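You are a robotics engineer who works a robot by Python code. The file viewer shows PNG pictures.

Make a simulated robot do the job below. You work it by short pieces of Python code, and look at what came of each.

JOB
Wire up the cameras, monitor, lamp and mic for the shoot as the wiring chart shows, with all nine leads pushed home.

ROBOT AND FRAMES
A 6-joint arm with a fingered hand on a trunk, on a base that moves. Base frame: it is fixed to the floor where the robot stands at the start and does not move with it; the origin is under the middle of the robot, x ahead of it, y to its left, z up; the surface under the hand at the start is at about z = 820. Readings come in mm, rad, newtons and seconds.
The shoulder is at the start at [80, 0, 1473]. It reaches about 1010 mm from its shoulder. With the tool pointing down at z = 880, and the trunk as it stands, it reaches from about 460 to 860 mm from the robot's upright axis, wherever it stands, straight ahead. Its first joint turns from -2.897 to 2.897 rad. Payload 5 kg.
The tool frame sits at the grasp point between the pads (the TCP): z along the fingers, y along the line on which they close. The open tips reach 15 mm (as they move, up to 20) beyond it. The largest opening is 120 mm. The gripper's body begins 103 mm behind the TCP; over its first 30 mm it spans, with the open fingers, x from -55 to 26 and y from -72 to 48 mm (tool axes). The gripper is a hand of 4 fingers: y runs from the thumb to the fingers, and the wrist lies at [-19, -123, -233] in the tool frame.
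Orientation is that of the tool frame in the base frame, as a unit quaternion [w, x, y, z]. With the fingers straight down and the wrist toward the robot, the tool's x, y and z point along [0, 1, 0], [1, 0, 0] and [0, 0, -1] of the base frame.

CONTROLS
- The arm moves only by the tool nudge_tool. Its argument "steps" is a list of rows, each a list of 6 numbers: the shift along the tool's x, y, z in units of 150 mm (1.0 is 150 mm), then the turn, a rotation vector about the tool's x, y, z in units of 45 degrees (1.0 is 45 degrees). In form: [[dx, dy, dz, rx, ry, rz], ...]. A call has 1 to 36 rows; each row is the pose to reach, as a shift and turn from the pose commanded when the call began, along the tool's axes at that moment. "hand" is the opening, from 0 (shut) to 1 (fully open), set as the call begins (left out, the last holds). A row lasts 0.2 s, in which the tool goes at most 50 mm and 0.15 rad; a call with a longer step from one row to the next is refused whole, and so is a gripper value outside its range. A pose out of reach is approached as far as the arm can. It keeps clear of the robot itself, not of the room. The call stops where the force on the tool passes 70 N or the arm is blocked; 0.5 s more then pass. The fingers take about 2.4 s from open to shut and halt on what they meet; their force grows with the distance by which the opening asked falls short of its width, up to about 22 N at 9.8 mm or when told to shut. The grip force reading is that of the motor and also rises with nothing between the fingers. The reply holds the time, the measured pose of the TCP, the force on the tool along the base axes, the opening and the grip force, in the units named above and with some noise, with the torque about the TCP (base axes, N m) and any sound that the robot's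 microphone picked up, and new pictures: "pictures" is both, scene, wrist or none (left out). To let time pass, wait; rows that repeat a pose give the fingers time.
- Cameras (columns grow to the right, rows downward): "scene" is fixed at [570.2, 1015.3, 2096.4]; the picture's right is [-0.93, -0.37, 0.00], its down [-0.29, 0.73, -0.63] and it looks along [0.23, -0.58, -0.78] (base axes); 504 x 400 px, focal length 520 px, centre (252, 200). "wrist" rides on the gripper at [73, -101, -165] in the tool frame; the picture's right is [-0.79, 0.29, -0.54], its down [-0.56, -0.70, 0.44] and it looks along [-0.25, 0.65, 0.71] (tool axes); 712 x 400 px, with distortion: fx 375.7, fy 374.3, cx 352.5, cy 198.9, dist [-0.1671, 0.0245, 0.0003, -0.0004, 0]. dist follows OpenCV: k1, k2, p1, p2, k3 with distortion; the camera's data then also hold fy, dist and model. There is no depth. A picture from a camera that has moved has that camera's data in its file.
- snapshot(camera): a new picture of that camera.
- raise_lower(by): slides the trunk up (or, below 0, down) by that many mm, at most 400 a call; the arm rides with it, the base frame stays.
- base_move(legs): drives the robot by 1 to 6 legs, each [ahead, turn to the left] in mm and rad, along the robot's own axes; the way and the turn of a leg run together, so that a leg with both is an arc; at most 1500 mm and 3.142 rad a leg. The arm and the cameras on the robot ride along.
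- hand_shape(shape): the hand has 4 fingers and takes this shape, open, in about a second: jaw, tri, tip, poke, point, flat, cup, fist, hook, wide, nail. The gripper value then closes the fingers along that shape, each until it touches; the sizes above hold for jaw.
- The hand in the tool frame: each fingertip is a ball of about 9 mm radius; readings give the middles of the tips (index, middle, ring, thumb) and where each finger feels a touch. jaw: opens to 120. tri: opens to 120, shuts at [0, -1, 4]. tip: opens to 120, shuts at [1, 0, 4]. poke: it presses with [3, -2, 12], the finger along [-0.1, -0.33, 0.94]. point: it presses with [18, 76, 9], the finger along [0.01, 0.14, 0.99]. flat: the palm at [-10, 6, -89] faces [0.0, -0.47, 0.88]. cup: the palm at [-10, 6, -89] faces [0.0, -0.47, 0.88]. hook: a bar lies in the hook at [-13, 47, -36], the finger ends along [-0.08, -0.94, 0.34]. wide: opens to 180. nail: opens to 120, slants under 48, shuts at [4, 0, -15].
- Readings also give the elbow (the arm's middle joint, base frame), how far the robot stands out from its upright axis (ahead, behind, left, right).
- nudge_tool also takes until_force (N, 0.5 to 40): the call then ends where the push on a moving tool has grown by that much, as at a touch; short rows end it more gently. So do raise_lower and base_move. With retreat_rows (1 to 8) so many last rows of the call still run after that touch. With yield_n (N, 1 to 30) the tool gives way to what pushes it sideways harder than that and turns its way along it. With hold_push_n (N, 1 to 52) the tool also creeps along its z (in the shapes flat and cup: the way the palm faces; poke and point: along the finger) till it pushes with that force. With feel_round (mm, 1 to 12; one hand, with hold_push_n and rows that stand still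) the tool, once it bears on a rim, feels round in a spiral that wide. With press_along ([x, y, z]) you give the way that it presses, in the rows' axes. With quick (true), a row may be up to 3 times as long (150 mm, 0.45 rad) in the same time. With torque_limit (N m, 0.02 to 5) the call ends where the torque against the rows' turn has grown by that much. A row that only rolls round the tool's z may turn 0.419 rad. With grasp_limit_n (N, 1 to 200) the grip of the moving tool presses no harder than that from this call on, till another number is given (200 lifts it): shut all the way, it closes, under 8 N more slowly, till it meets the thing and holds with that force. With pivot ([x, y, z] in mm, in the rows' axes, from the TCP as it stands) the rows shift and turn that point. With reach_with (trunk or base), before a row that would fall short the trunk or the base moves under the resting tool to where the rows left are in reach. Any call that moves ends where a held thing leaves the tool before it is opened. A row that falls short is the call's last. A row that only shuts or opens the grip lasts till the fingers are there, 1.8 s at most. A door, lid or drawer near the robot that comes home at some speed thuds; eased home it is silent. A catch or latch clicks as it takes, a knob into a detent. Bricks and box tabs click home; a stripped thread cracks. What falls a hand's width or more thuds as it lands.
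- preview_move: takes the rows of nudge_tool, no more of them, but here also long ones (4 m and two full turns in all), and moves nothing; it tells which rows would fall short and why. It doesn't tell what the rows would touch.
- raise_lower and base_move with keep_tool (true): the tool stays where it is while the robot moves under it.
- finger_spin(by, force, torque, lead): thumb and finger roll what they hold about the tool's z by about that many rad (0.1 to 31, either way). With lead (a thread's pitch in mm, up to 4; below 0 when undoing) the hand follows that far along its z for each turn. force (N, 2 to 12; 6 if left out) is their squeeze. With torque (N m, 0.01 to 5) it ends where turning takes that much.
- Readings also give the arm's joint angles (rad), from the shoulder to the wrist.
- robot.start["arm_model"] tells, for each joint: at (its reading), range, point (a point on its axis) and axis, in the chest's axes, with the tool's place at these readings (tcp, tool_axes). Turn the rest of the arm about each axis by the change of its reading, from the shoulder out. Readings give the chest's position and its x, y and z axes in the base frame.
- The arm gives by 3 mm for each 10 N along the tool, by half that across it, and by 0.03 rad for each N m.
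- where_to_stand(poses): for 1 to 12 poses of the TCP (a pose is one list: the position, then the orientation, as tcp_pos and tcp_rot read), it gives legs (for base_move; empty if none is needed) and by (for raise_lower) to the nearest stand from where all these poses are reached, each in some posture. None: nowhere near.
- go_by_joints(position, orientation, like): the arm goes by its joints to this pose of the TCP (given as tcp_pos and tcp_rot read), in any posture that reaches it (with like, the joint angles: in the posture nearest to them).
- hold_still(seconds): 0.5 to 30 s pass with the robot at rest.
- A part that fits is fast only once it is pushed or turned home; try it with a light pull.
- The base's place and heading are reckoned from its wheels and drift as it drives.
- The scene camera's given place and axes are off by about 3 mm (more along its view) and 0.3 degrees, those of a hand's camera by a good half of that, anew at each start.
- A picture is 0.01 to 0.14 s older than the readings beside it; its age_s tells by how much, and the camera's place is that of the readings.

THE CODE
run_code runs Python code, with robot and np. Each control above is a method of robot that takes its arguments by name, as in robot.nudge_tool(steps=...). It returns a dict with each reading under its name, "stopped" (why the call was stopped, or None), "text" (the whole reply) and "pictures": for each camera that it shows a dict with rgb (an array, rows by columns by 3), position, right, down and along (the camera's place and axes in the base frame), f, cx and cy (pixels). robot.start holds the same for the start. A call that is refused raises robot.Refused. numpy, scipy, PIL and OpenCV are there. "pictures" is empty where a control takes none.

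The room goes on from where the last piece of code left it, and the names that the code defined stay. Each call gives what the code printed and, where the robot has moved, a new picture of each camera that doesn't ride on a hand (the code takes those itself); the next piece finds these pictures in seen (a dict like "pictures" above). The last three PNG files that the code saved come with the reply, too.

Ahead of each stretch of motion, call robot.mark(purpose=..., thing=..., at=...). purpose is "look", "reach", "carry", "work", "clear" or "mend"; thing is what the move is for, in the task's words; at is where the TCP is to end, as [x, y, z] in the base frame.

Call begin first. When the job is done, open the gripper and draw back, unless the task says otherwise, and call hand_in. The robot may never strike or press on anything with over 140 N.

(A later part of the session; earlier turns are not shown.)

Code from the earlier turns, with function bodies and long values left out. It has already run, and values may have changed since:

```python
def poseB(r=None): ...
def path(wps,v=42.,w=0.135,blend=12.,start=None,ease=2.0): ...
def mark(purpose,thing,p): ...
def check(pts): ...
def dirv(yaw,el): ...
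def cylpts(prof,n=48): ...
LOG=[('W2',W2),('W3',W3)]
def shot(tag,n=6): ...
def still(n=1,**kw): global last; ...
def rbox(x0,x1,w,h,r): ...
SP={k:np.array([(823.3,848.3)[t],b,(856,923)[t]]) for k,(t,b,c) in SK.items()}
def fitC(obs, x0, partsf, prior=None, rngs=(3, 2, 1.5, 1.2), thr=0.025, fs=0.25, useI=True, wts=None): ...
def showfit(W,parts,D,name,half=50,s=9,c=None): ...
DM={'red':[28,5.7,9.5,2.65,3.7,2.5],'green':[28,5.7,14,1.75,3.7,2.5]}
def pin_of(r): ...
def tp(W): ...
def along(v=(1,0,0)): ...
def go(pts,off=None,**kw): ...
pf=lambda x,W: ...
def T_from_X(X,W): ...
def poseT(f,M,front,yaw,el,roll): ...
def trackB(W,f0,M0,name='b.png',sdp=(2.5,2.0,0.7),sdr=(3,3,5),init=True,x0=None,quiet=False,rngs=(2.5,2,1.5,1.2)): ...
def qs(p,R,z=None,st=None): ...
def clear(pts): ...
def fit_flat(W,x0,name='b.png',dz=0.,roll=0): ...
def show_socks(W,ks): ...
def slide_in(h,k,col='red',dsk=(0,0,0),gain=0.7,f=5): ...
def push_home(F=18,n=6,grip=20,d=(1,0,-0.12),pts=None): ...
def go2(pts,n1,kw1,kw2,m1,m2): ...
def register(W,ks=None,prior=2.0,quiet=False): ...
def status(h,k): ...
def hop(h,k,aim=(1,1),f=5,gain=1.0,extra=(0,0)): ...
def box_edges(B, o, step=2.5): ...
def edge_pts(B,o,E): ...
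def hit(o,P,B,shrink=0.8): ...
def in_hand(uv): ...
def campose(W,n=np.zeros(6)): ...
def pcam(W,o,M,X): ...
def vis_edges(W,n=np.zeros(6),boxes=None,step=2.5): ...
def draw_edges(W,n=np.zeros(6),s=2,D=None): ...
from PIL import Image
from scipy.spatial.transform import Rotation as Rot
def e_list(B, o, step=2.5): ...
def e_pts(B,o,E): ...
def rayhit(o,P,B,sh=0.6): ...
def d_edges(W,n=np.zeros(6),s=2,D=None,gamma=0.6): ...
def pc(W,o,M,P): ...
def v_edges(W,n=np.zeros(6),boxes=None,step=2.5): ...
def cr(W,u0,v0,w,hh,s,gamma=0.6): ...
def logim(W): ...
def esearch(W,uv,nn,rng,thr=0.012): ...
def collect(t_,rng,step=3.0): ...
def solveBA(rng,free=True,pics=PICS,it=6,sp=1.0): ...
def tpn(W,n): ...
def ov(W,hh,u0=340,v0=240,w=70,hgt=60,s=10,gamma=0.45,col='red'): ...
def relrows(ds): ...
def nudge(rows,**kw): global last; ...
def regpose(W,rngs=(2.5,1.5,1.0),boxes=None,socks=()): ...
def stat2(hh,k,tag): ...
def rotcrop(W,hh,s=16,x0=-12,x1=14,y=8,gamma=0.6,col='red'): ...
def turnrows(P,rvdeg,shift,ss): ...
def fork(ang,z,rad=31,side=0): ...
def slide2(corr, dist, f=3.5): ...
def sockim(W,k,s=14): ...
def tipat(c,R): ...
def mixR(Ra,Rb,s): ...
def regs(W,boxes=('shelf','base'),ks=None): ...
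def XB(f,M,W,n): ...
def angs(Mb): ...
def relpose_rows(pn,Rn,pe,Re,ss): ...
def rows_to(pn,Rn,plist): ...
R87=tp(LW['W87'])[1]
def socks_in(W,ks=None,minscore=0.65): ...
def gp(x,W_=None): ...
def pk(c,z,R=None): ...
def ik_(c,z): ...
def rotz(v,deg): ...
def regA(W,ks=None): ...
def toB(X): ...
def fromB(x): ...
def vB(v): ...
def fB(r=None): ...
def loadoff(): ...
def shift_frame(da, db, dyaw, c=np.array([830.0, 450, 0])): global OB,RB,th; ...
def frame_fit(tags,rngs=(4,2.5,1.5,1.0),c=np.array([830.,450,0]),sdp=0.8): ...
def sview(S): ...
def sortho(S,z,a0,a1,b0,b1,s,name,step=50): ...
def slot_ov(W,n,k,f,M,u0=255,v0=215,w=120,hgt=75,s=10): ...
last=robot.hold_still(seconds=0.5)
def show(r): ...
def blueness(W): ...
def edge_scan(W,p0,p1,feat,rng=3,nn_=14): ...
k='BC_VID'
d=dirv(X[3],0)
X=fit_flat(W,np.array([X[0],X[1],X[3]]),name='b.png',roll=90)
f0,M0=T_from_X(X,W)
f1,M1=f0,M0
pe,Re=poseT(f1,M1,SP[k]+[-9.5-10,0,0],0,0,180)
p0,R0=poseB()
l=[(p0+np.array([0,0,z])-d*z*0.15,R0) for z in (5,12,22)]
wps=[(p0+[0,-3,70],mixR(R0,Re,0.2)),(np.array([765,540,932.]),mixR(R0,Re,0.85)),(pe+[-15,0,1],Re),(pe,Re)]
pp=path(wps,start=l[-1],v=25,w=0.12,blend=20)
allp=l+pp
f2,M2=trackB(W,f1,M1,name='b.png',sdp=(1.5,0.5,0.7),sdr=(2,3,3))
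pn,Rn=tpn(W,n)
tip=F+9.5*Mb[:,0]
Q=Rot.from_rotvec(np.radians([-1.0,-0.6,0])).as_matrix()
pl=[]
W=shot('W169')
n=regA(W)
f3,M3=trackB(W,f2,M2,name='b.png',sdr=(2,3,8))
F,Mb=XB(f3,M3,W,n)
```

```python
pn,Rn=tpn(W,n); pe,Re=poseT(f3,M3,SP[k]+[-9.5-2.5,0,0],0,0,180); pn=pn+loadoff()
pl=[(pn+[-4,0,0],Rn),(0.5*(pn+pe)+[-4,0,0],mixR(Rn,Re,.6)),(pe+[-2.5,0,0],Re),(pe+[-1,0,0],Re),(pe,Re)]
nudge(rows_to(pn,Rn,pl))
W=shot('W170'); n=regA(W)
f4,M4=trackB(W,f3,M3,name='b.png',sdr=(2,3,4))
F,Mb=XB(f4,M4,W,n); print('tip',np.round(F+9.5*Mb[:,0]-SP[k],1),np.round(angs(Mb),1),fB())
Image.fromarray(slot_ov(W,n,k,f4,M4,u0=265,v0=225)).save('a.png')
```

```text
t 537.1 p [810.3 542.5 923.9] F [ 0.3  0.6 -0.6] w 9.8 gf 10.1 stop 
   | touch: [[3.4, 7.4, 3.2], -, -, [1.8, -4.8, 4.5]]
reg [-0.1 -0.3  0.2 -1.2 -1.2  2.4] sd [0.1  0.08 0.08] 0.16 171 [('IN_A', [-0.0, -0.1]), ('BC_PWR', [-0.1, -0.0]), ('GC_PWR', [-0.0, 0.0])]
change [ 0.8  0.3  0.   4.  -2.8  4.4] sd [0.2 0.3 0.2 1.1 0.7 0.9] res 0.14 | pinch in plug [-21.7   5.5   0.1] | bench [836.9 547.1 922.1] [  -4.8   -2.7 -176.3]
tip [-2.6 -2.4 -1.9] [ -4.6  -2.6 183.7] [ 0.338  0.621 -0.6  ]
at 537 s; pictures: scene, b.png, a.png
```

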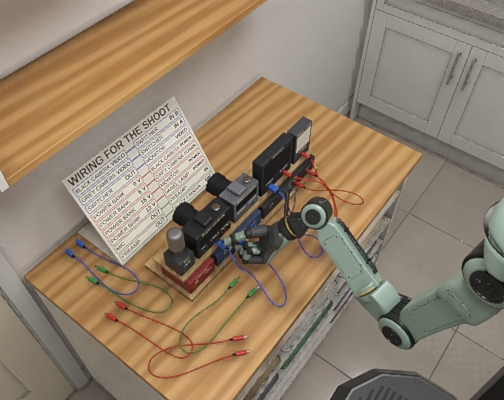

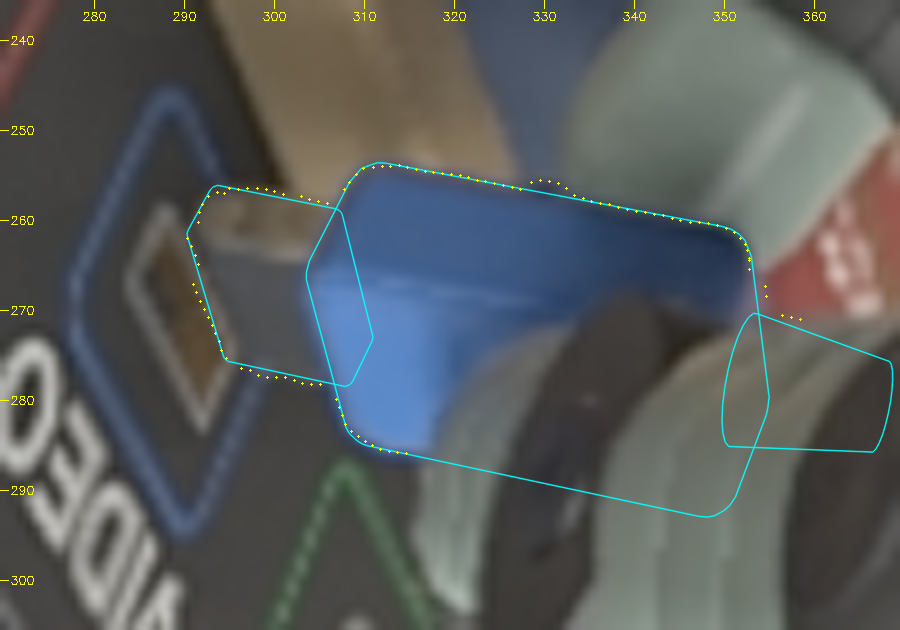

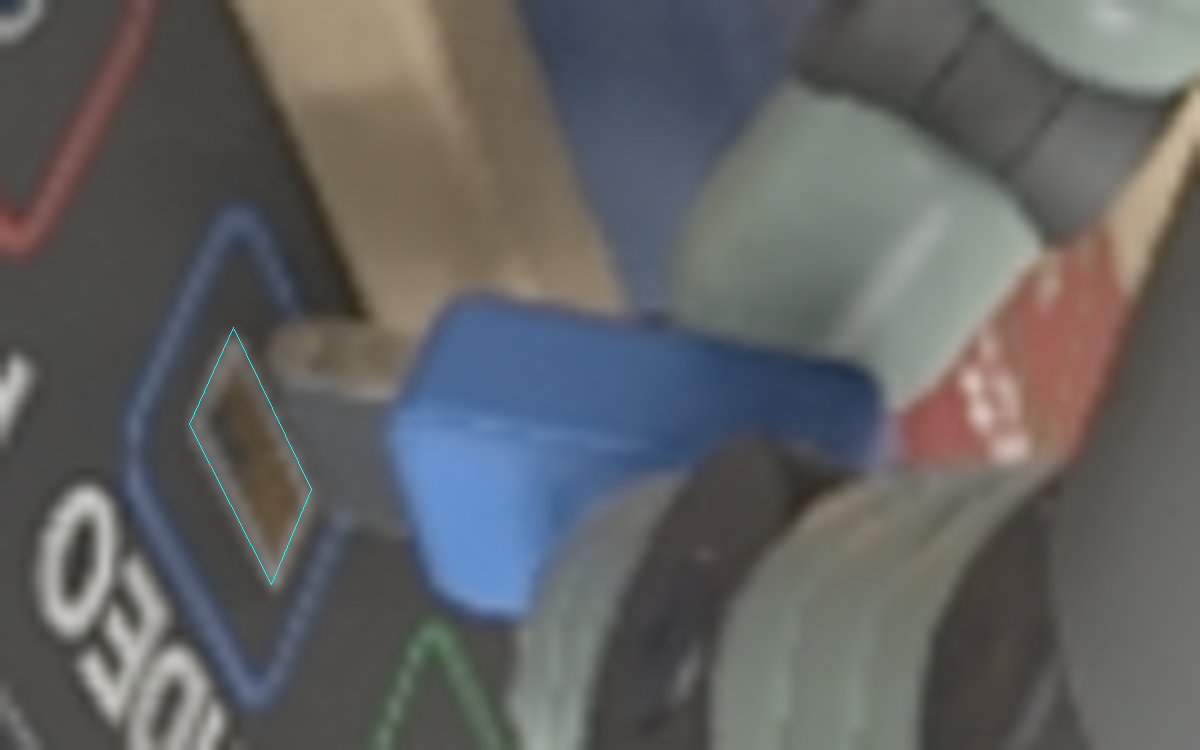

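```python
import inspect
W=shot('W171',10); n=regA(W)
p,R=tpn(W,n)
for nm,(f_,M_) in {'f4':(f4,M4),'f2':(f2,M2),'f1':(f1,M1)}.items():
    X,Mb=XB(f_,M_,W,n); print(nm,np.round(X-SP[k],1),np.round(angs(Mb),1))
f5,M5=trackB(W,f4,M4,name='b.png')
X,Mb=XB(f5,M5,W,n); print('f5',np.round(X-SP[k],1),np.round(angs(Mb),1))
print(DM['blue'])
Image.fromarray(W['rgb']).save('a.png')
Image.fromarray(slot_ov(W,n,k,f5,M5)).save('c.png')
print(last['text'])
```

```text
reg [-0.1 -0.3  0.2 -1.  -1.3  2.4] sd [0.1  0.08 0.08] 0.16 170 [('IN_A', [-0.0, -0.1]), ('BC_PWR', [-0.1, -0.0]), ('GC_PWR', [-0.0, 0.0])]
f4 [-12.1  -1.6  -1.4] [ -4.6  -2.6 183.7]
f2 [-12.5  -1.2  -1. ] [ -4.1  -0.2 179.5]
f1 [-13.2  -1.3  -0.5] [ -4.7   0.9 177.4]
change [ 0.2 -0.   0.   0.3 -0.2 -0.4] sd [0.2 0.3 0.2 0.8 0.5 0.7] res 0.11 | pinch in plug [-21.9   5.5   0.1] | bench [837.  547.3 922. ] [  -4.4   -2.9 -176. ]
f5 [-11.9  -1.5  -1.5] [ -4.2  -2.8 184. ]
[27.3, 18.8, 11.2, 2.2, 9.5, 13.6, 4.7]
clock: 537.1
tcp_pos: [933.7, 302.0, 923.9]
tcp_rot: [-0.593, 0.619, -0.378, 0.35]
contact_force: [0.5, 0.5, -0.6]
ft_torque: [0.0, 0.0, -0.02]
width: 9.8
finger_force: 10.1
shape: tip
fingertips: [[3.3, 13.6, 4.8], [-10.3, -3.3, -68.5], [-33.7, -5.1, -78.2], [1.6, -13.1, 3.1]]
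touch: [[3.4, 7.4, 3.2], -, -, [1.8, -4.8, 4.5]]
joint angles: [0.223, 0.175, 0.0, 1.937, 0.677, -1.52, 2.386]
elbow: [444.5, 346.6, 915.8]
joints allow a turn about the tool's z of: [1.047, -1.571]
trunk travel left (down, up): [-591.0, 249.0]
robot x, y, heading: [270.6, 409.6, -0.23]
stands out: [692.0, 296.0, 338.0, 338.0]
chest position: [270.6, 411.8, 1312.1]
chest axes: [[0.9741, -0.2262, -0.0001], [0.2262, 0.9741, 0.0], [0.0001, 0.0, 1.0]]
at 537 s; pictures: b.png, a.png, c.png
```

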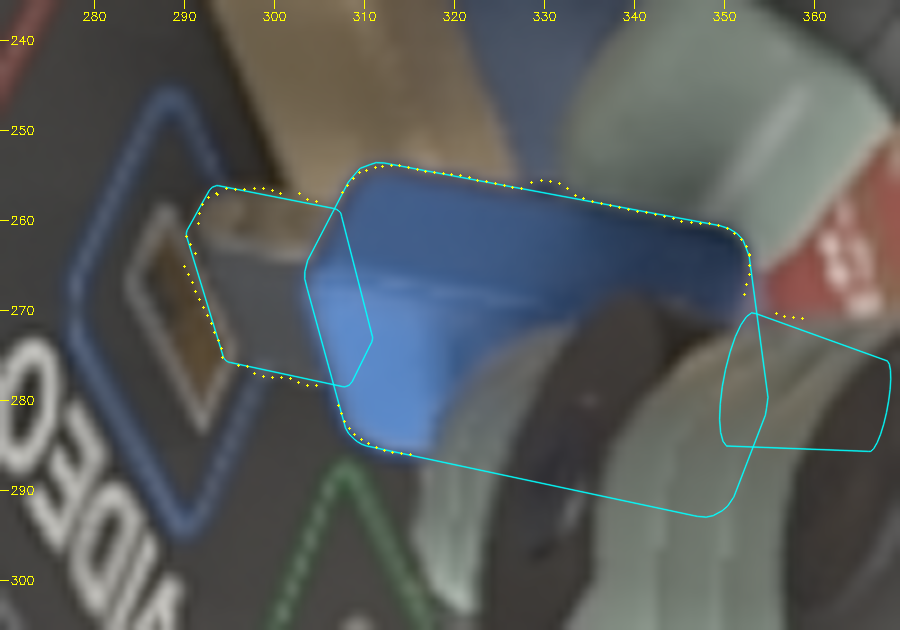

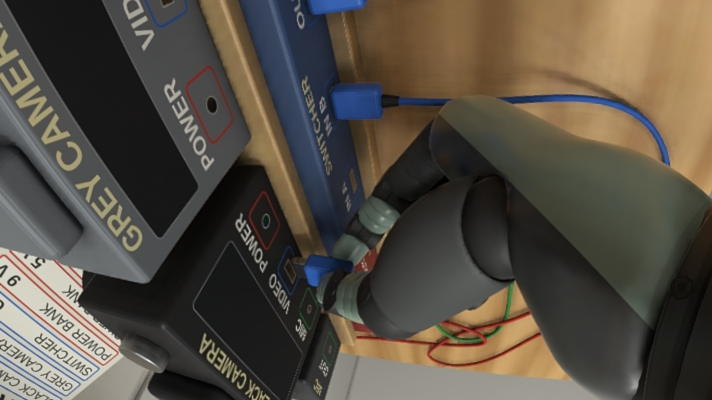

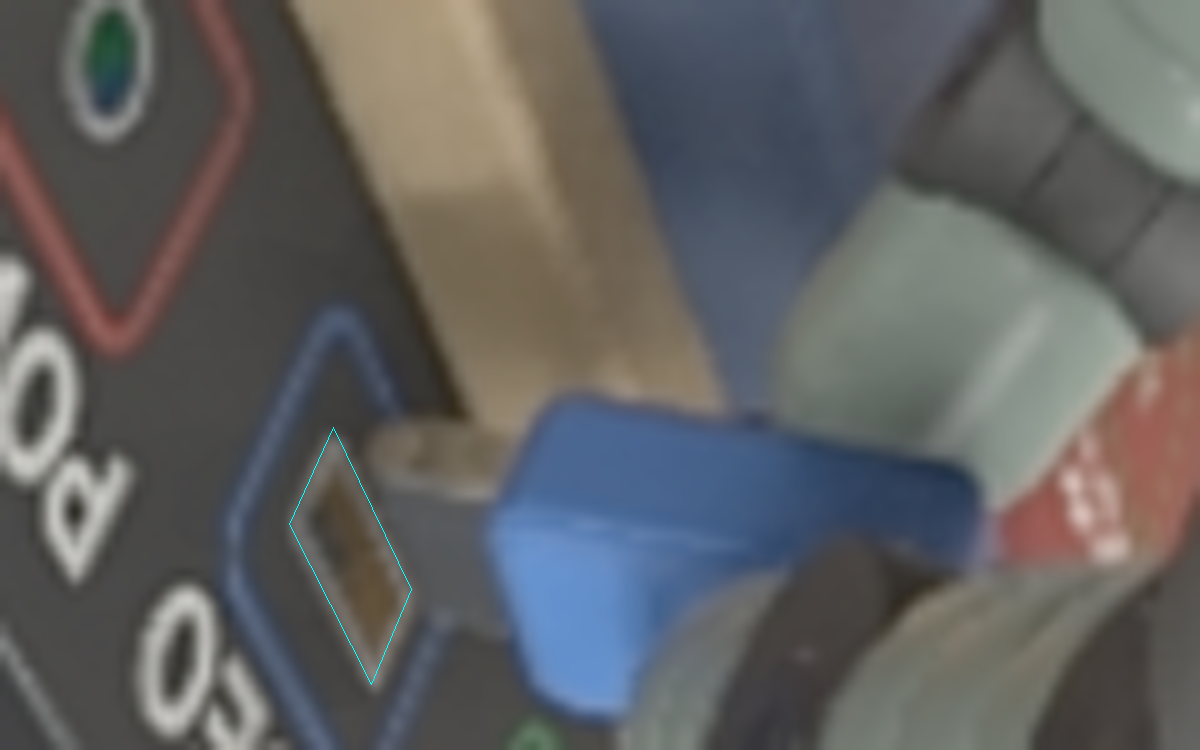

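```python
for nm,(f_,M_) in {'f5':(f5,M5),'f2':(f2,M2),'f1':(f1,M1)}.items():
    print(nm,np.round(f_,1),np.round(M_.T,3).tolist())
print(np.round(R,3))
print(np.round(R87,3))
def tipB(f,M,W,n):
    X,Mb=XB(f,M,W,n); return X+Mb[:,0]*9.5
print(np.round(tipB(f5,M5,W,n)-SP[k],2))
o,Mc=campose(W,n); print('ray',np.round((SP[k]-o)/np.linalg.norm(SP[k]-o),2))
Ma=mixR(M5,M2,0.4); fa=f5+ (M5-Ma)[:,0]*4
pe,Re=poseT(fa,Ma,SP[k]+[-11.6,0,0],0,0,180)
print(np.round(pe-p,2),np.round(Rot.from_matrix(Re@R.T).as_rotvec(degrees=True),1))
clear([(pe,Re),(pe+[10,0,0],Re)]); print(qs(pe,Re))
```

```text
f5 [15.3  0.5 22.5] [[0.753, 0.004, 0.658], [0.655, 0.098, -0.749], [-0.068, 0.995, 0.071]]
f2 [14.7 -0.  22.3] [[0.751, -0.04, 0.659], [0.66, 0.02, -0.751], [0.017, 0.999, 0.042]]
f1 [14.3 -0.5 21.7] [[0.758, -0.06, 0.649], [0.65, -0.015, -0.76], [0.055, 0.998, 0.027]]
[[ 0.702 -0.046  0.71 ]
 [-0.712 -0.026  0.702]
 [-0.014 -0.999 -0.051]]
[[ 0.68  -0.132  0.721]
 [-0.721  0.054  0.69 ]
 [-0.13  -0.99  -0.058]]
[-2.48 -2.17 -1.99]
ray [ 0.44  0.75 -0.49]
[ 0.73 -0.41  1.05] [-2.3 -1.7  4.2]
clearance cam, wrist, body [ 71. 152.  51.] at rows [1 1 1]
(array([ 0.24,  0.19,  1.91,  0.7 , -1.55,  2.29]), np.float64(0.46))
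at 537 s; pictures: none, as the robot has not moved
```

```python
Ma=mixR(M5,M2,0.25); fa=f5+(M5-Ma)[:,0]*4
pe,Re=poseT(fa,Ma,SP[k]+[-12.0,0,0],0,0,180)
rows=relpose_rows(p,R,pe,Re,[0.5,1.0])+relpose_rows(p,R,pe+[0.7,0,0],Re,[1.0])
mark('carry','blue lead plug to BLACK CAMERA VIDEO',pe+[6,0,0])
nudge(rows,until_force=4)
W=shot('W172',10); n=regA(W)
f6,M6=trackB(W,f5,M5,name='b.png')
for nm,(f_,M_) in {'f6':(f6,M6),'f5':(f5,M5),'f2':(f2,M2)}.items():
    X,Mb=XB(f_,M_,W,n); print(nm,'tip',np.round(tipB(f_,M_,W,n)-SP[k],1),np.round(angs(Mb),1))
Image.fromarray(slot_ov(W,n,k,f6,M6)).save('c.png')
```

```text
t 537.9 p [811.5 539.6 924.3] F [-0.4 -0.2  1.1] w 9.3 gf 10.5 stop 
   | touch: [[2.9, 6.6, 4.0], -, -, [0.9, -5.2, 4.5]]
reg [-1.4  1.1  0.7 -2.3 -2.   2.7] sd [0.09 0.09 0.12] 0.14 143 [('BC_PWR', [-0.1, 0.0]), ('GC_PWR', [-0.2, -0.0])]
change [ 0.1 -0.3  0.  -0.  -0.3 -1. ] sd [0.2 0.3 0.2 0.8 0.5 0.7] res 0.11 | pinch in plug [-22.1   5.6  -0.3] | bench [837.7 547.1 922.8] [   1.1   -1.2 -179.1]
f6 tip [-3.  -0.  -0.4] [  1.3  -1.1 180.8]
f5 tip [-3.  -0.9 -0.2] [  0.3  -0.8 180.8]
f2 tip [-3.5 -0.5  0.7] [  0.6   1.8 176.3]
at 538 s; pictures: scene, b.png, c.png
```

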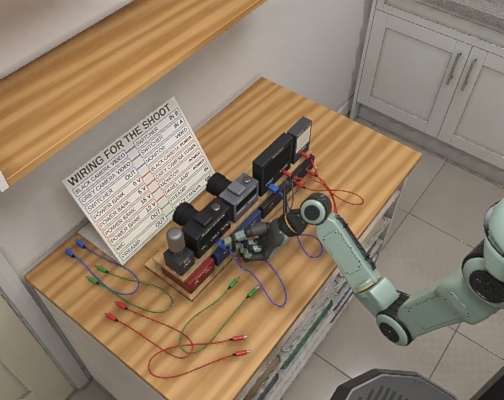

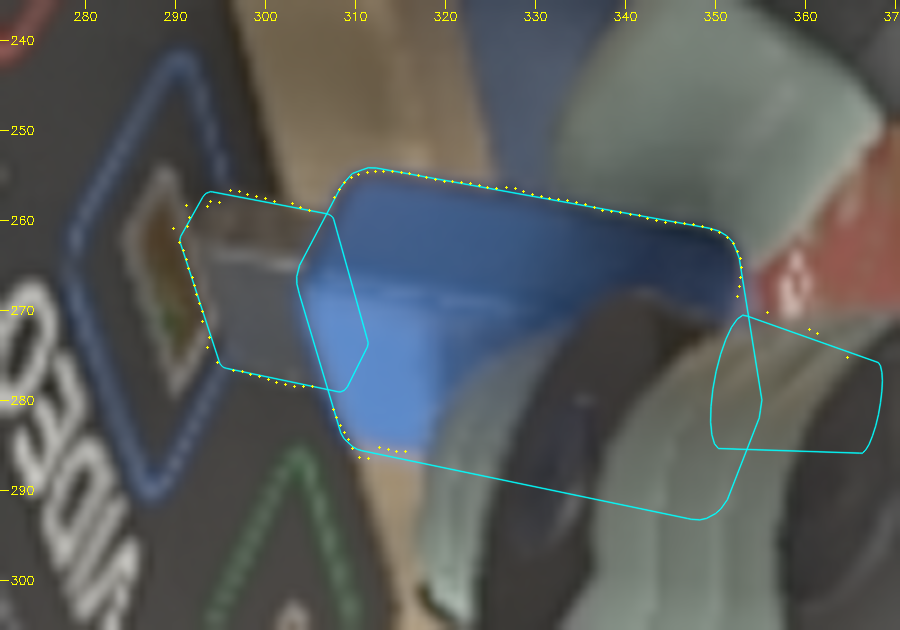

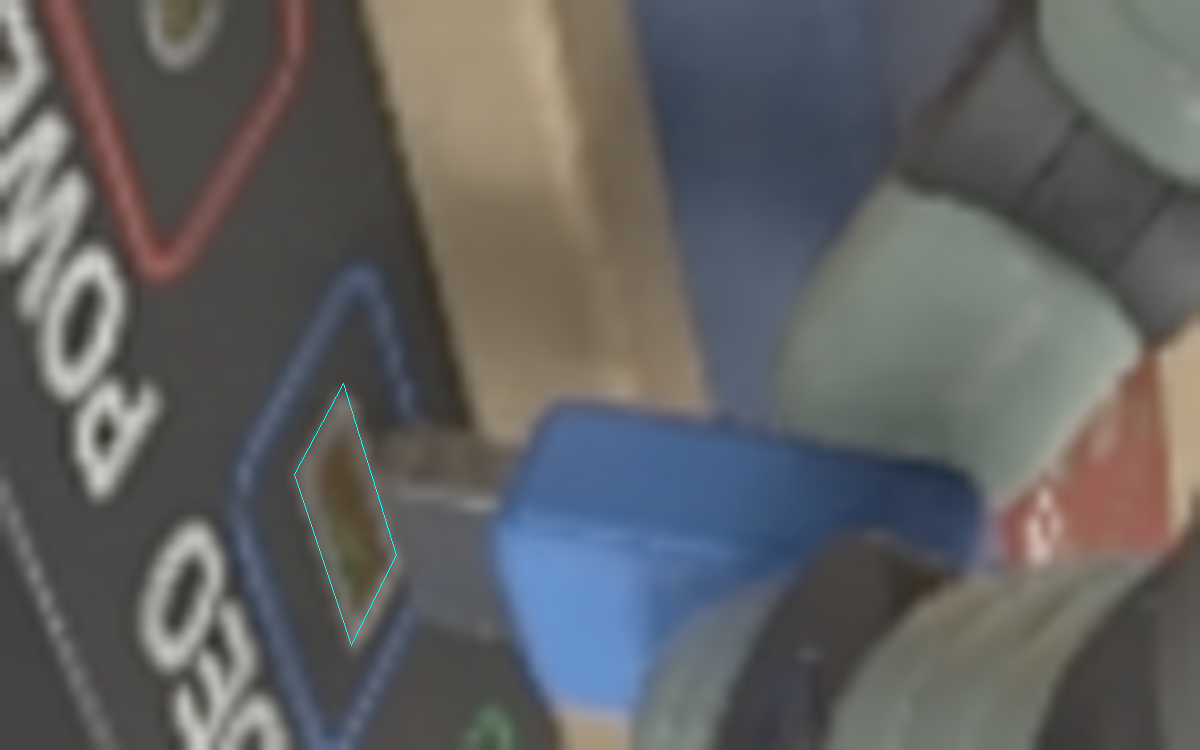

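```python
mark('work','blue lead plug into BLACK CAMERA VIDEO',poseB()[0]+[8,0,0])
nudge(relrows([[2,0.2,0.2],[4,0.3,0.3],[6,0.3,0.3],[8,0.3,0.3]]),until_force=6)
W=shot('W173',10); n=regA(W)
f7,M7=trackB(W,f6,M6,name='b.png')
for nm,(f_,M_) in {'f7':(f7,M7),'f6':(f6,M6)}.items():
    X,Mb=XB(f_,M_,W,n); print(nm,'tip',np.round(tipB(f_,M_,W,n)-SP[k],1),np.round(angs(Mb),1))
Image.fromarray(slot_ov(W,n,k,f7,M7)).save('c.png')
```

```text
t 539.6 p [818.3 541.6 924.5] F [-3.9 -0.9 -0.1] w 9.3 gf 10.2 stop stopped in row 4: the force on the
   | touch: [[1.8, 6.7, 4.3], -, -, [1.3, -5.0, 3.6]]
reg [-1.5 -0.5  0.5 -0.1 -1.9  2.5] sd [0.12 0.1  0.12] 0.19 136 [('BC_PWR', [-0.1, -0.1]), ('GC_PWR', [-0.2, 0.0])]
change [-0.7 -0.1  0.1 -0.1 -1.4 -3.8] sd [0.2 0.4 0.3 0.9 0.6 0.8] res 0.14 | pinch in plug [-22.    5.3  -0.9] | bench [843.4 550.7 922.4] [   4.9   -2.6 -179.1]
f7 tip [ 2.5  2.6 -1.2] [  5.   -2.5 180.9]
f6 tip [ 3.7  0.3 -0.4] [  1.2  -1.2 180.9]
at 540 s; pictures: scene, b.png, c.png
```

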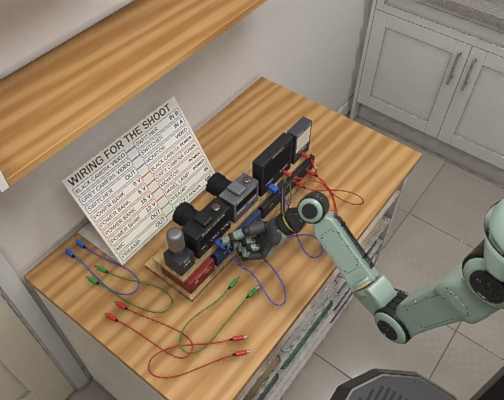

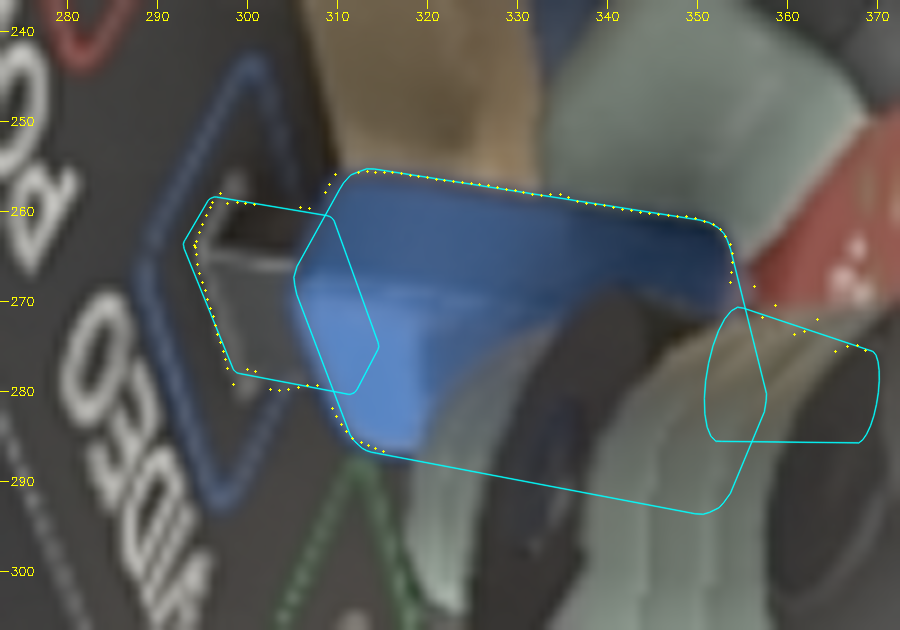

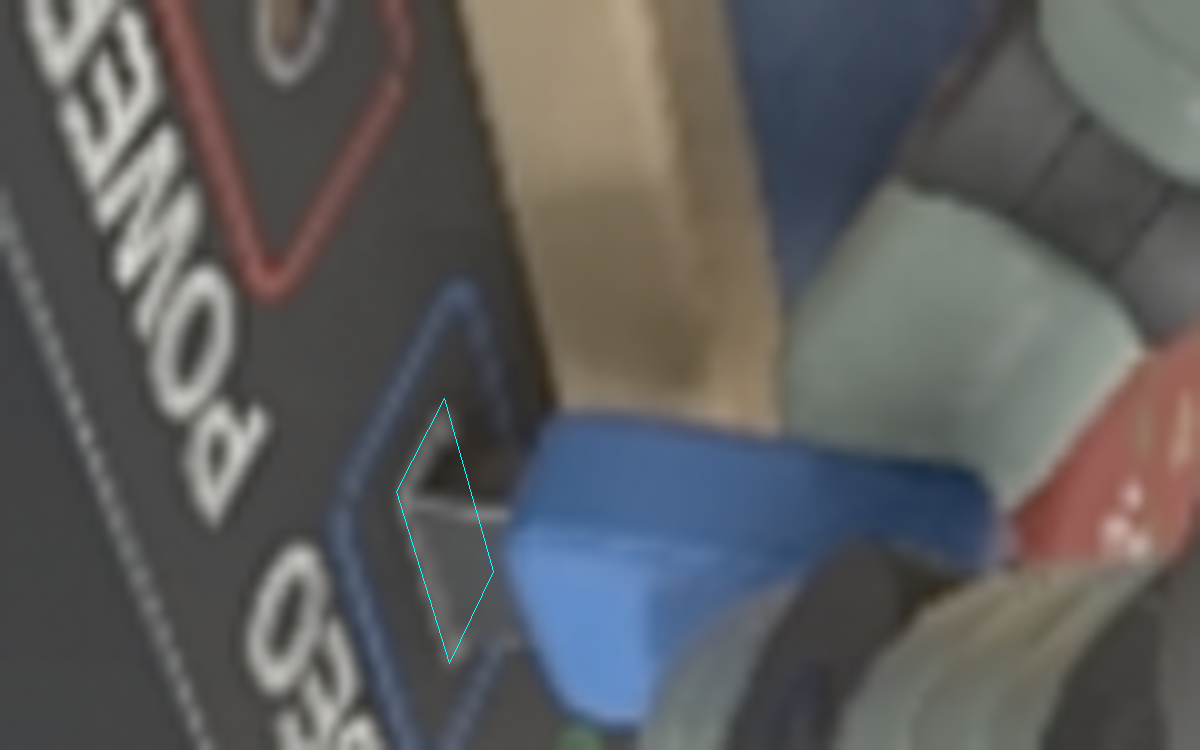

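```python
print(np.array(dict(LOG)['W172']['r']['fingertips'])[[0,3]], np.array(last['fingertips'])[[0,3]])
nudge(relrows([[1.0,0.6,0],[1.5,1.2,0],[1.5,1.2,0],[1.5,1.2,0]]),hold_push_n=10,press_along=along())
W=shot('W174',10); n=regA(W)
f8,M8=trackB(W,f7,M7,name='b.png')
for nm,(f_,M_) in {'f8':(f8,M8),'f6':(f6,M6)}.items():
    X,Mb=XB(f_,M_,W,n); print(nm,'tip',np.round(tipB(f_,M_,W,n)-SP[k],1),np.round(angs(Mb),1))
Image.fromarray(slot_ov(W,n,k,f8,M8)).save('c.png')
```

```text
[[  3.3  13.6   4.8]
 [  1.1 -13.9   3.2]] [[  2.   12.4   4.5]
 [  1.1 -13.9   3.2]]
t 540.8 p [818.8 541.1 926. ] F [-7.9 -2.   0.1] w 9.2 gf 10.1 stop 
   | mean F [-8.3 -1.6 -0.8]
   | touch: [[2.4, 6.9, 3.5], -, -, [0.1, -5.1, 4.4]]
reg [-1.1 -0.  -0.5  2.5 -3.6  2.6] sd [0.12 0.11 0.11] 0.3 146 [('BC_PWR', [-0.2, -0.2]), ('GC_PWR', [-0.2, 0.3])]
change [-1.2 -0.1  0.1  0.3 -0.5  0.2] sd [0.2 0.3 0.3 1.  0.5 0.7] res 0.16 | pinch in plug [-21.1   5.2  -0.1] | bench [842.8 550.1 923.7] [   4.8   -3.2 -178.7]
f8 tip [ 2.3  2.5 -0.9] [  4.9  -3.  181.4]
f6 tip [4.7 0.4 0.1] [  1.3  -1.1 181.1]
at 541 s; pictures: scene, b.png, c.png
```

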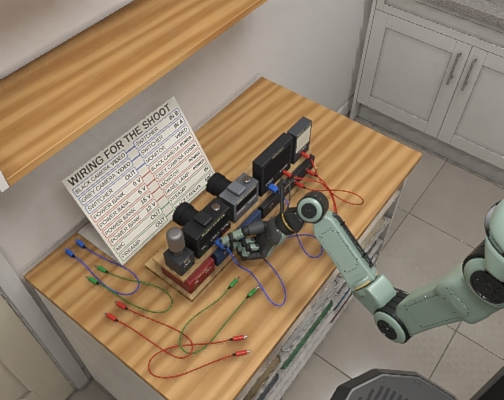

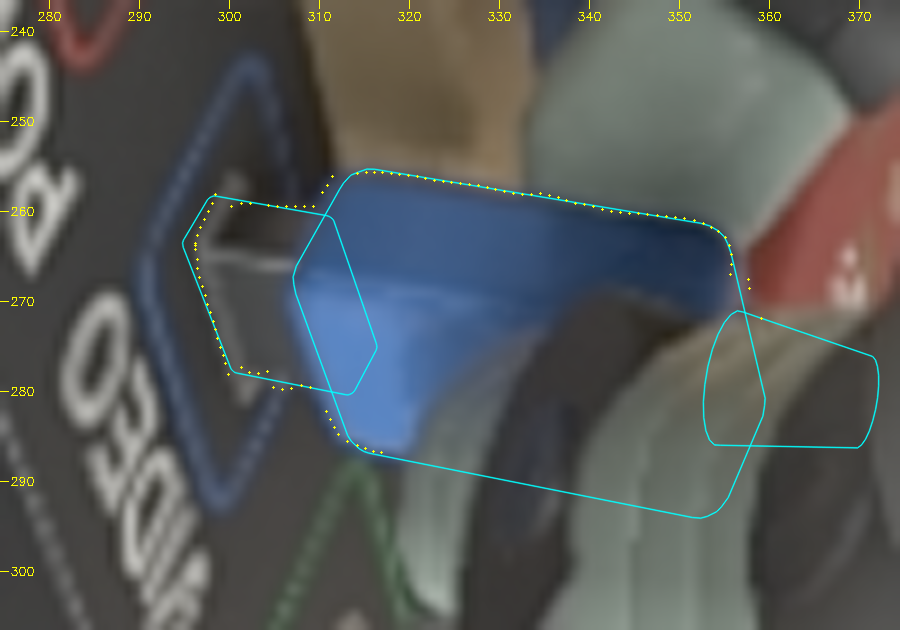

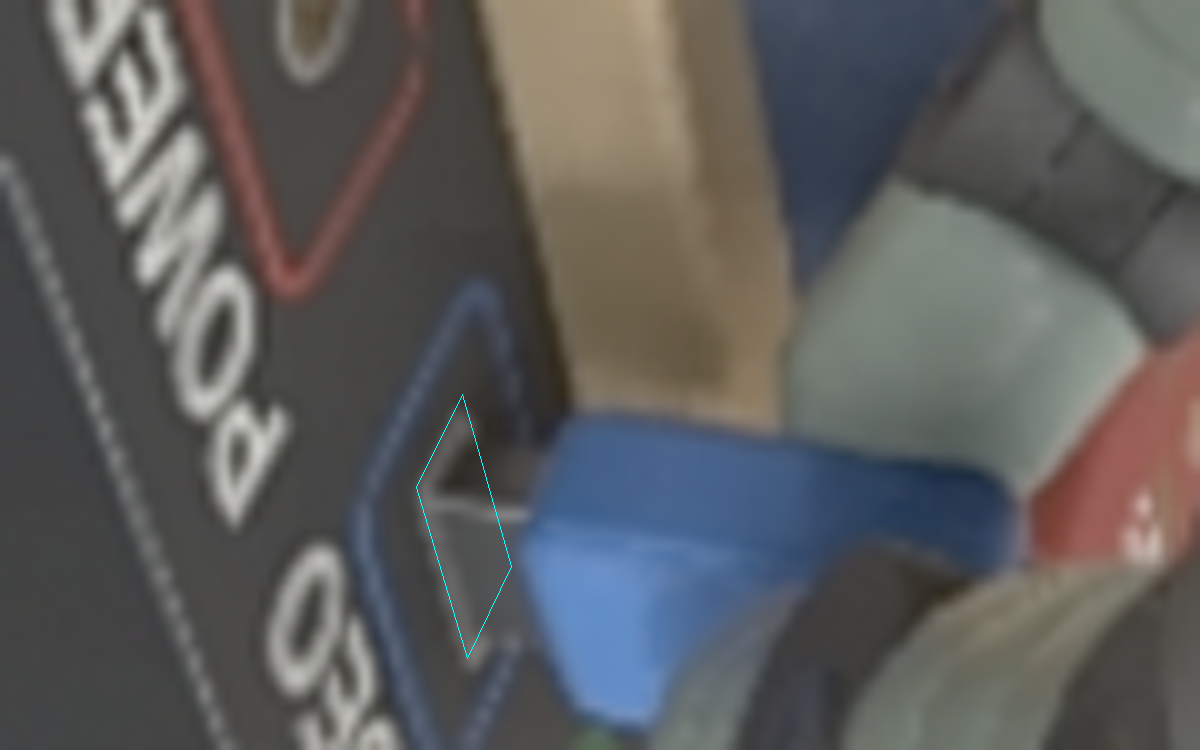

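```python
src=inspect.getsource(fitC).replace('def fitC(obs,x0,partsf,prior=None,rngs=(3,2,1.5,1.2),thr=0.025,fs=0.25,useI=True,wts=None):','def fitM(obs,x0,partsf,prior=None,rngs=(3,2,1.5,1.2),thr=0.025,fs=0.25,useI=True,wts=None,amax=1e9):').replace("                if useI:","                m_&=(P[i]*(1-t[:,None])+P[j]*t[:,None])[:,0]<amax\n                if useI:")
exec(src)
def trackIn(W,n,k,f0,M0,name='b.png',sdp=(2.5,1.5,0.7),sdr=(3,3,4),rngs=(3,2,1.5,1.2)):
    p,R=tp(W); q=M0.T@(pin_of(W['r'])-f0)
    def seat(x):
        M=M0@Rot.from_rotvec(np.radians(x[3:])).as_matrix(); return f0+M0@(q+x[:3])-M@q,M
    L,w,hh,r,tl,tw,th=DM['blue']; P=[rbox(-L,0,w,hh,r),rbox(0,tl,tw,th,0.6),cylpts([(-L,4.3),(-L-9,2.9)],24)]
    def pf(x,W):
        f,M=seat(x); return [p+(f+k_@M.T)@R.T for k_ in P]
    prior=lambda x:x/np.r_[sdp,sdr]*1.5; best=None
    for d in (0,-1.5,-3):
        x,e,D,sd=fitM([W],np.r_[d,0,0,0,0,0],pf,prior,rngs=rngs,wts=(1,.6,.1),useI=False,amax=SP[k][0]-n[0]-2.0)
        sc=sum(d_[7].sum() for d_ in D)/(e+0.15)
        if best is None or sc>best[0]: best=(sc,x,e,D,sd)
    _,x,e,D,sd=best; f,M=seat(x); X,Mb=XB(f,M,W,n)
    print('change',x.round(1),'sd',sd.round(1),'res',round(e,2),'| tip',np.round(tipB(f,M,W,n)-SP[k],1),np.round(angs(Mb),1))
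    showfit(W,pf(x,W),D,name,s=9); return f,M
for tg in ('W172','W173','W174'):
    Wk=dict(LOG)[tg]; nk=regA(Wk); fk,Mk=trackIn(Wk,nk,k,f6,M6)
```

```text
reg [-1.4  1.1  0.7 -2.3 -2.   2.7] sd [0.09 0.09 0.12] 0.14 143 [('BC_PWR', [-0.1, 0.0]), ('GC_PWR', [-0.2, -0.0])]
change [ 0.1 -0.   0.   0.1 -0.1 -0.1] sd [0.2 0.3 0.2 0.8 0.5 0.7] res 0.12 | tip [-3.   0.1 -0.5] [  1.4  -1.2 180.9]
reg [-1.5 -0.5  0.5 -0.1 -1.9  2.5] sd [0.12 0.1  0.12] 0.19 136 [('BC_PWR', [-0.1, -0.1]), ('GC_PWR', [-0.2, 0.0])]
change [-0.6 -0.1  0.  -2.6  0.4 -1.7] sd [0.2 0.3 0.2 1.4 0.8 1. ] res 0.11 | tip [ 2.9  1.3 -0.4] [  2.9  -0.7 178.3]
reg [-1.1 -0.  -0.5  2.5 -3.6  2.6] sd [0.12 0.11 0.11] 0.3 146 [('BC_PWR', [-0.2, -0.2]), ('GC_PWR', [-0.2, 0.3])]
change [-1.7  0.   0.  -2.   0.6 -0.9] sd [0.2 0.3 0.2 1.4 0.8 1. ] res 0.14 | tip [2.8 0.9 0.3] [  2.2  -0.6 179.1]
at 541 s; pictures: b.png
```

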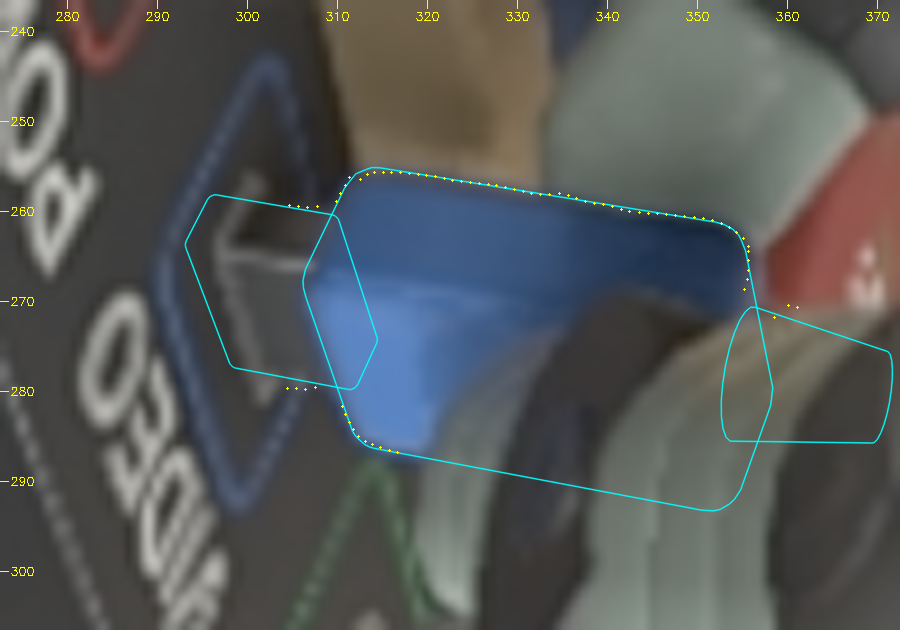

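```python
f8,M8=fk,Mk
nudge(relrows([[0.5,0,0],[1.0,0.2,0],[1.0,0.2,0],[1.0,0.2,0],[1.0,0.2,0]]),hand=0,grasp_limit_n=13,hold_push_n=15,press_along=along())
W=shot('W175',10); n=regA(W)
f9,M9=trackIn(W,n,k,f8,M8)
print(np.array(last['fingertips'])[[0,3]])
Image.fromarray(slot_ov(W,n,k,f9,M9)).save('c.png')
```

```text
t 542.1 p [821.3 541.  925.3] F [-12.2  -2.7  -0.1] w 9.3 gf 13.1 stop 
   | mean F [-11.1  -2.6  -1.5]
   | touch: [[1.4, 8.3, 4.0], -, -, [-0.5, -3.8, 3.2]]
reg [-1.  -0.4  0.   3.5 -4.4  2.7] sd [0.12 0.11 0.1 ] 0.23 143 [('BC_PWR', [0.0, -0.3]), ('GC_PWR', [-0.4, 0.6])]
change [-1.2  1.2  0.2  0.2  1.9 -2.1] sd [0.4 0.9 0.7 0.9 1.  1.2] res 0.18 | tip [3.9 0.3 0.9] [  4.4   1.2 179.3]
[[  2.   14.4   4.6]
 [  0.4 -11.2   2.6]]
at 542 s; pictures: scene, b.png, c.png
```

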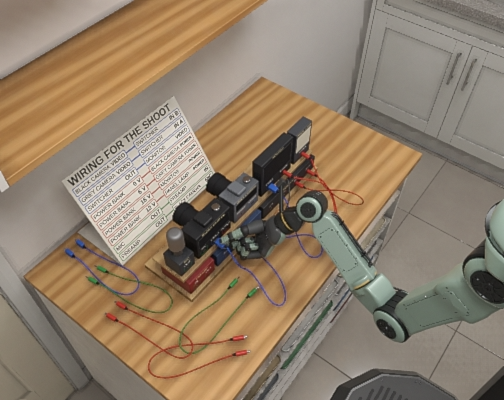

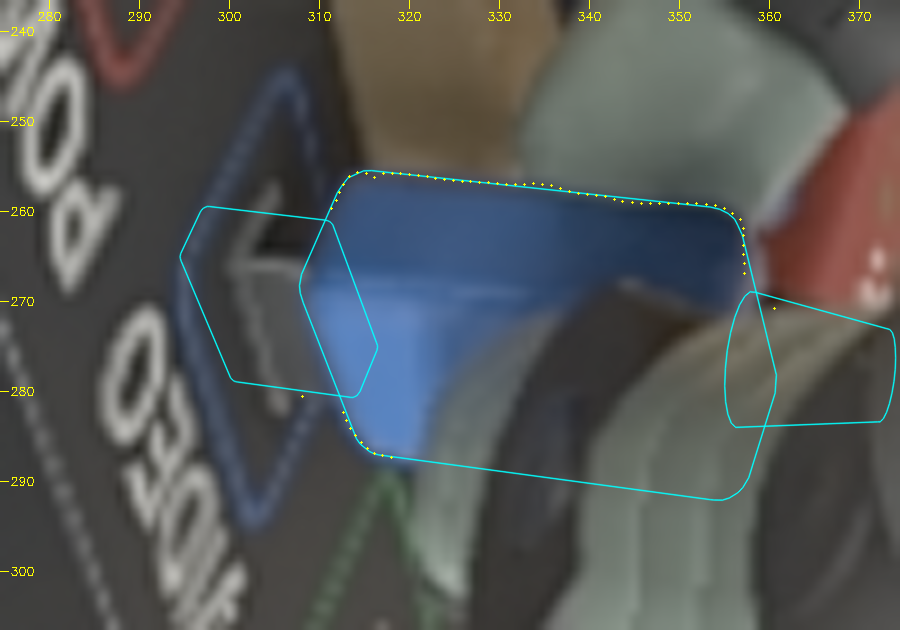

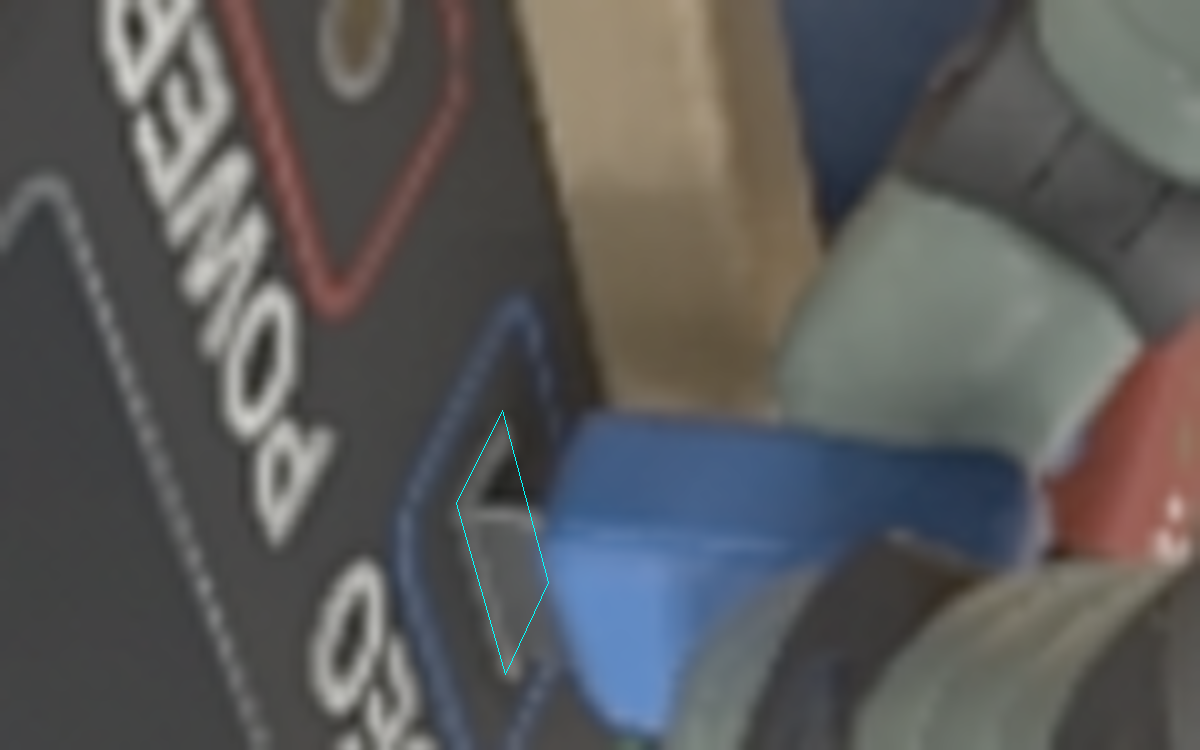

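```python
nudge(relrows([[1.0,0.7,0.2],[2.0,1.4,0.4],[2.5,1.4,0.4],[2.5,1.4,0.4],[2.5,1.4,0.4]]),hand=0,grasp_limit_n=16,hold_push_n=20,press_along=along())
W=shot('W176',10); n=regA(W)
f10,M10=trackIn(W,n,k,f9,M9)
print(np.array(last['fingertips'])[[0,3]])
Image.fromarray(slot_ov(W,n,k,f10,M10)).save('c.png')
```

```text
t 543.3 p [826.7 540.8 926.1] F [-13.5  -3.5  -0.2] w 9.3 gf 16.4 stop 
   | mean F [-14.1  -3.7  -1.2]
   | touch: [[2.1, 8.2, 3.8], -, -, [-0.4, -4.1, 3.1]]
   | heard: snap
reg [-1.1  0.6 -0.1  4.1 -5.   1.7] sd [0.12 0.12 0.11] 0.33 141 [('BC_PWR', [-0.2, -0.4]), ('GC_PWR', [-0.3, 0.7])]
change [-1.9 -0.3 -0.1  0.3  0.7  4.4] sd [0.2 0.4 0.3 1.1 1.  1.2] res 0.18 | tip [ 7.8 -1.   1.9] [  0.1   1.9 179.8]
[[  1.4  12.8   4.4]
 [  0.4 -11.2   2.6]]
at 543 s; pictures: scene, b.png, c.png
```

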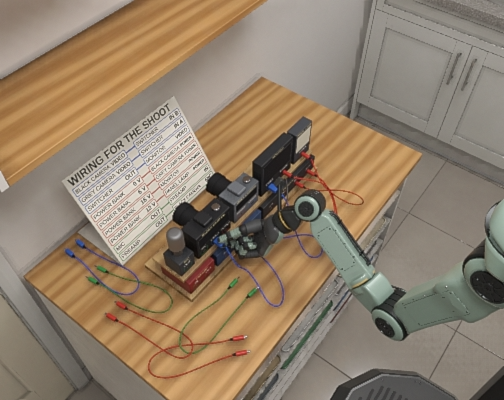

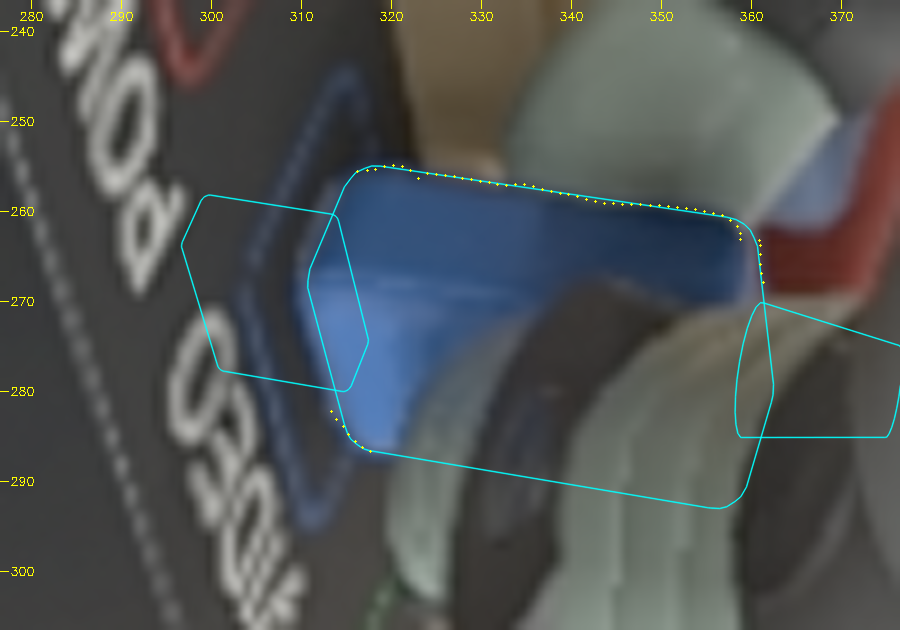

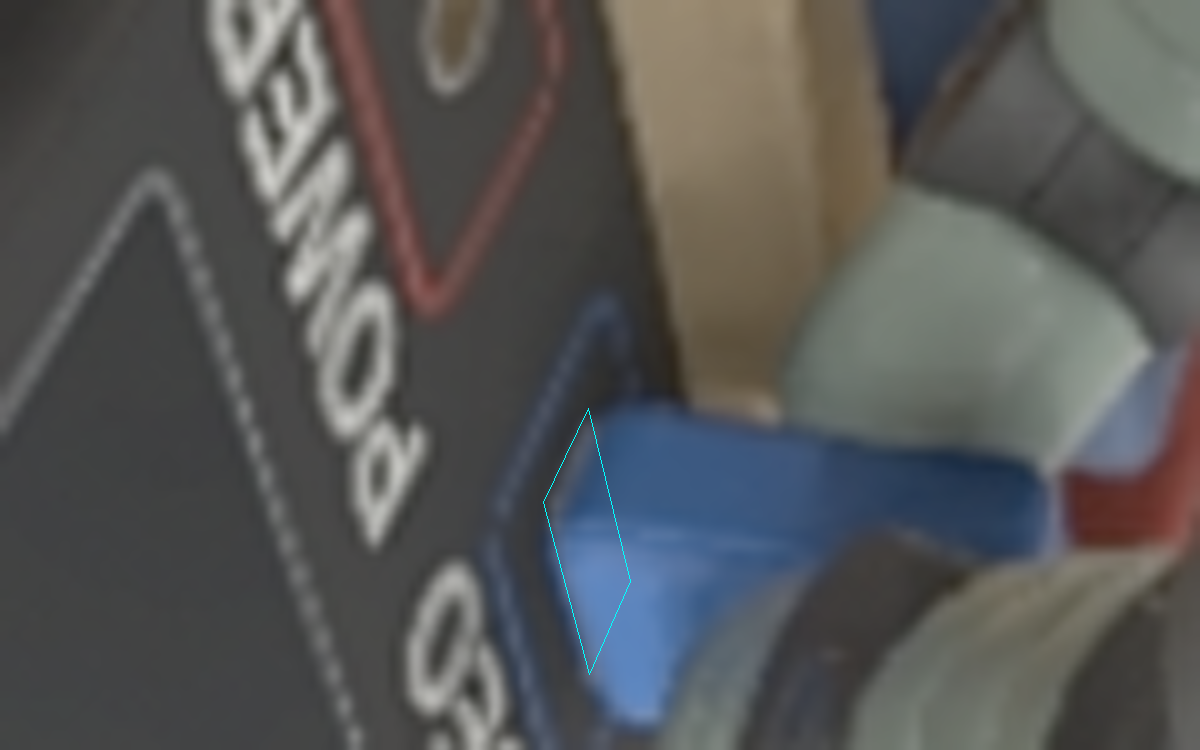

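```python
nudge(relrows([[1.0,0,0],[1.5,0,0],[1.5,0,0]]),hand=0,grasp_limit_n=16,hold_push_n=19,press_along=along())
W=shot('W177',10); n=regA(W)
f11,M11=trackIn(W,n,k,f10,M10)
Image.fromarray(slot_ov(W,n,k,f11,M11)).save('c.png')
Image.fromarray(W['rgb']).save('a.png')
```

```text
t 544.2 p [827.8 541.4 925.1] F [-16.2  -3.1   1.1] w 9.4 gf 16.0 stop 
   | touch: [[2.7, 8.2, 4.0], -, -, [-1.6, -3.8, 3.1]]
reg [-1.2  0.5  1.   2.6 -3.8  1.6] sd [0.13 0.12 0.11] 0.27 137 [('BC_PWR', [-0.1, -0.3]), ('GC_PWR', [-0.4, 0.8])]
change [-0.6 -0.1 -0.   0.1 -0.5  0.8] sd [0.1 0.3 0.2 0.9 1.  1.3] res 0.13 | tip [ 8.2 -0.9  1.8] [ -0.8   1.3 179.9]
at 544 s; pictures: scene, b.png, c.png, a.png
```

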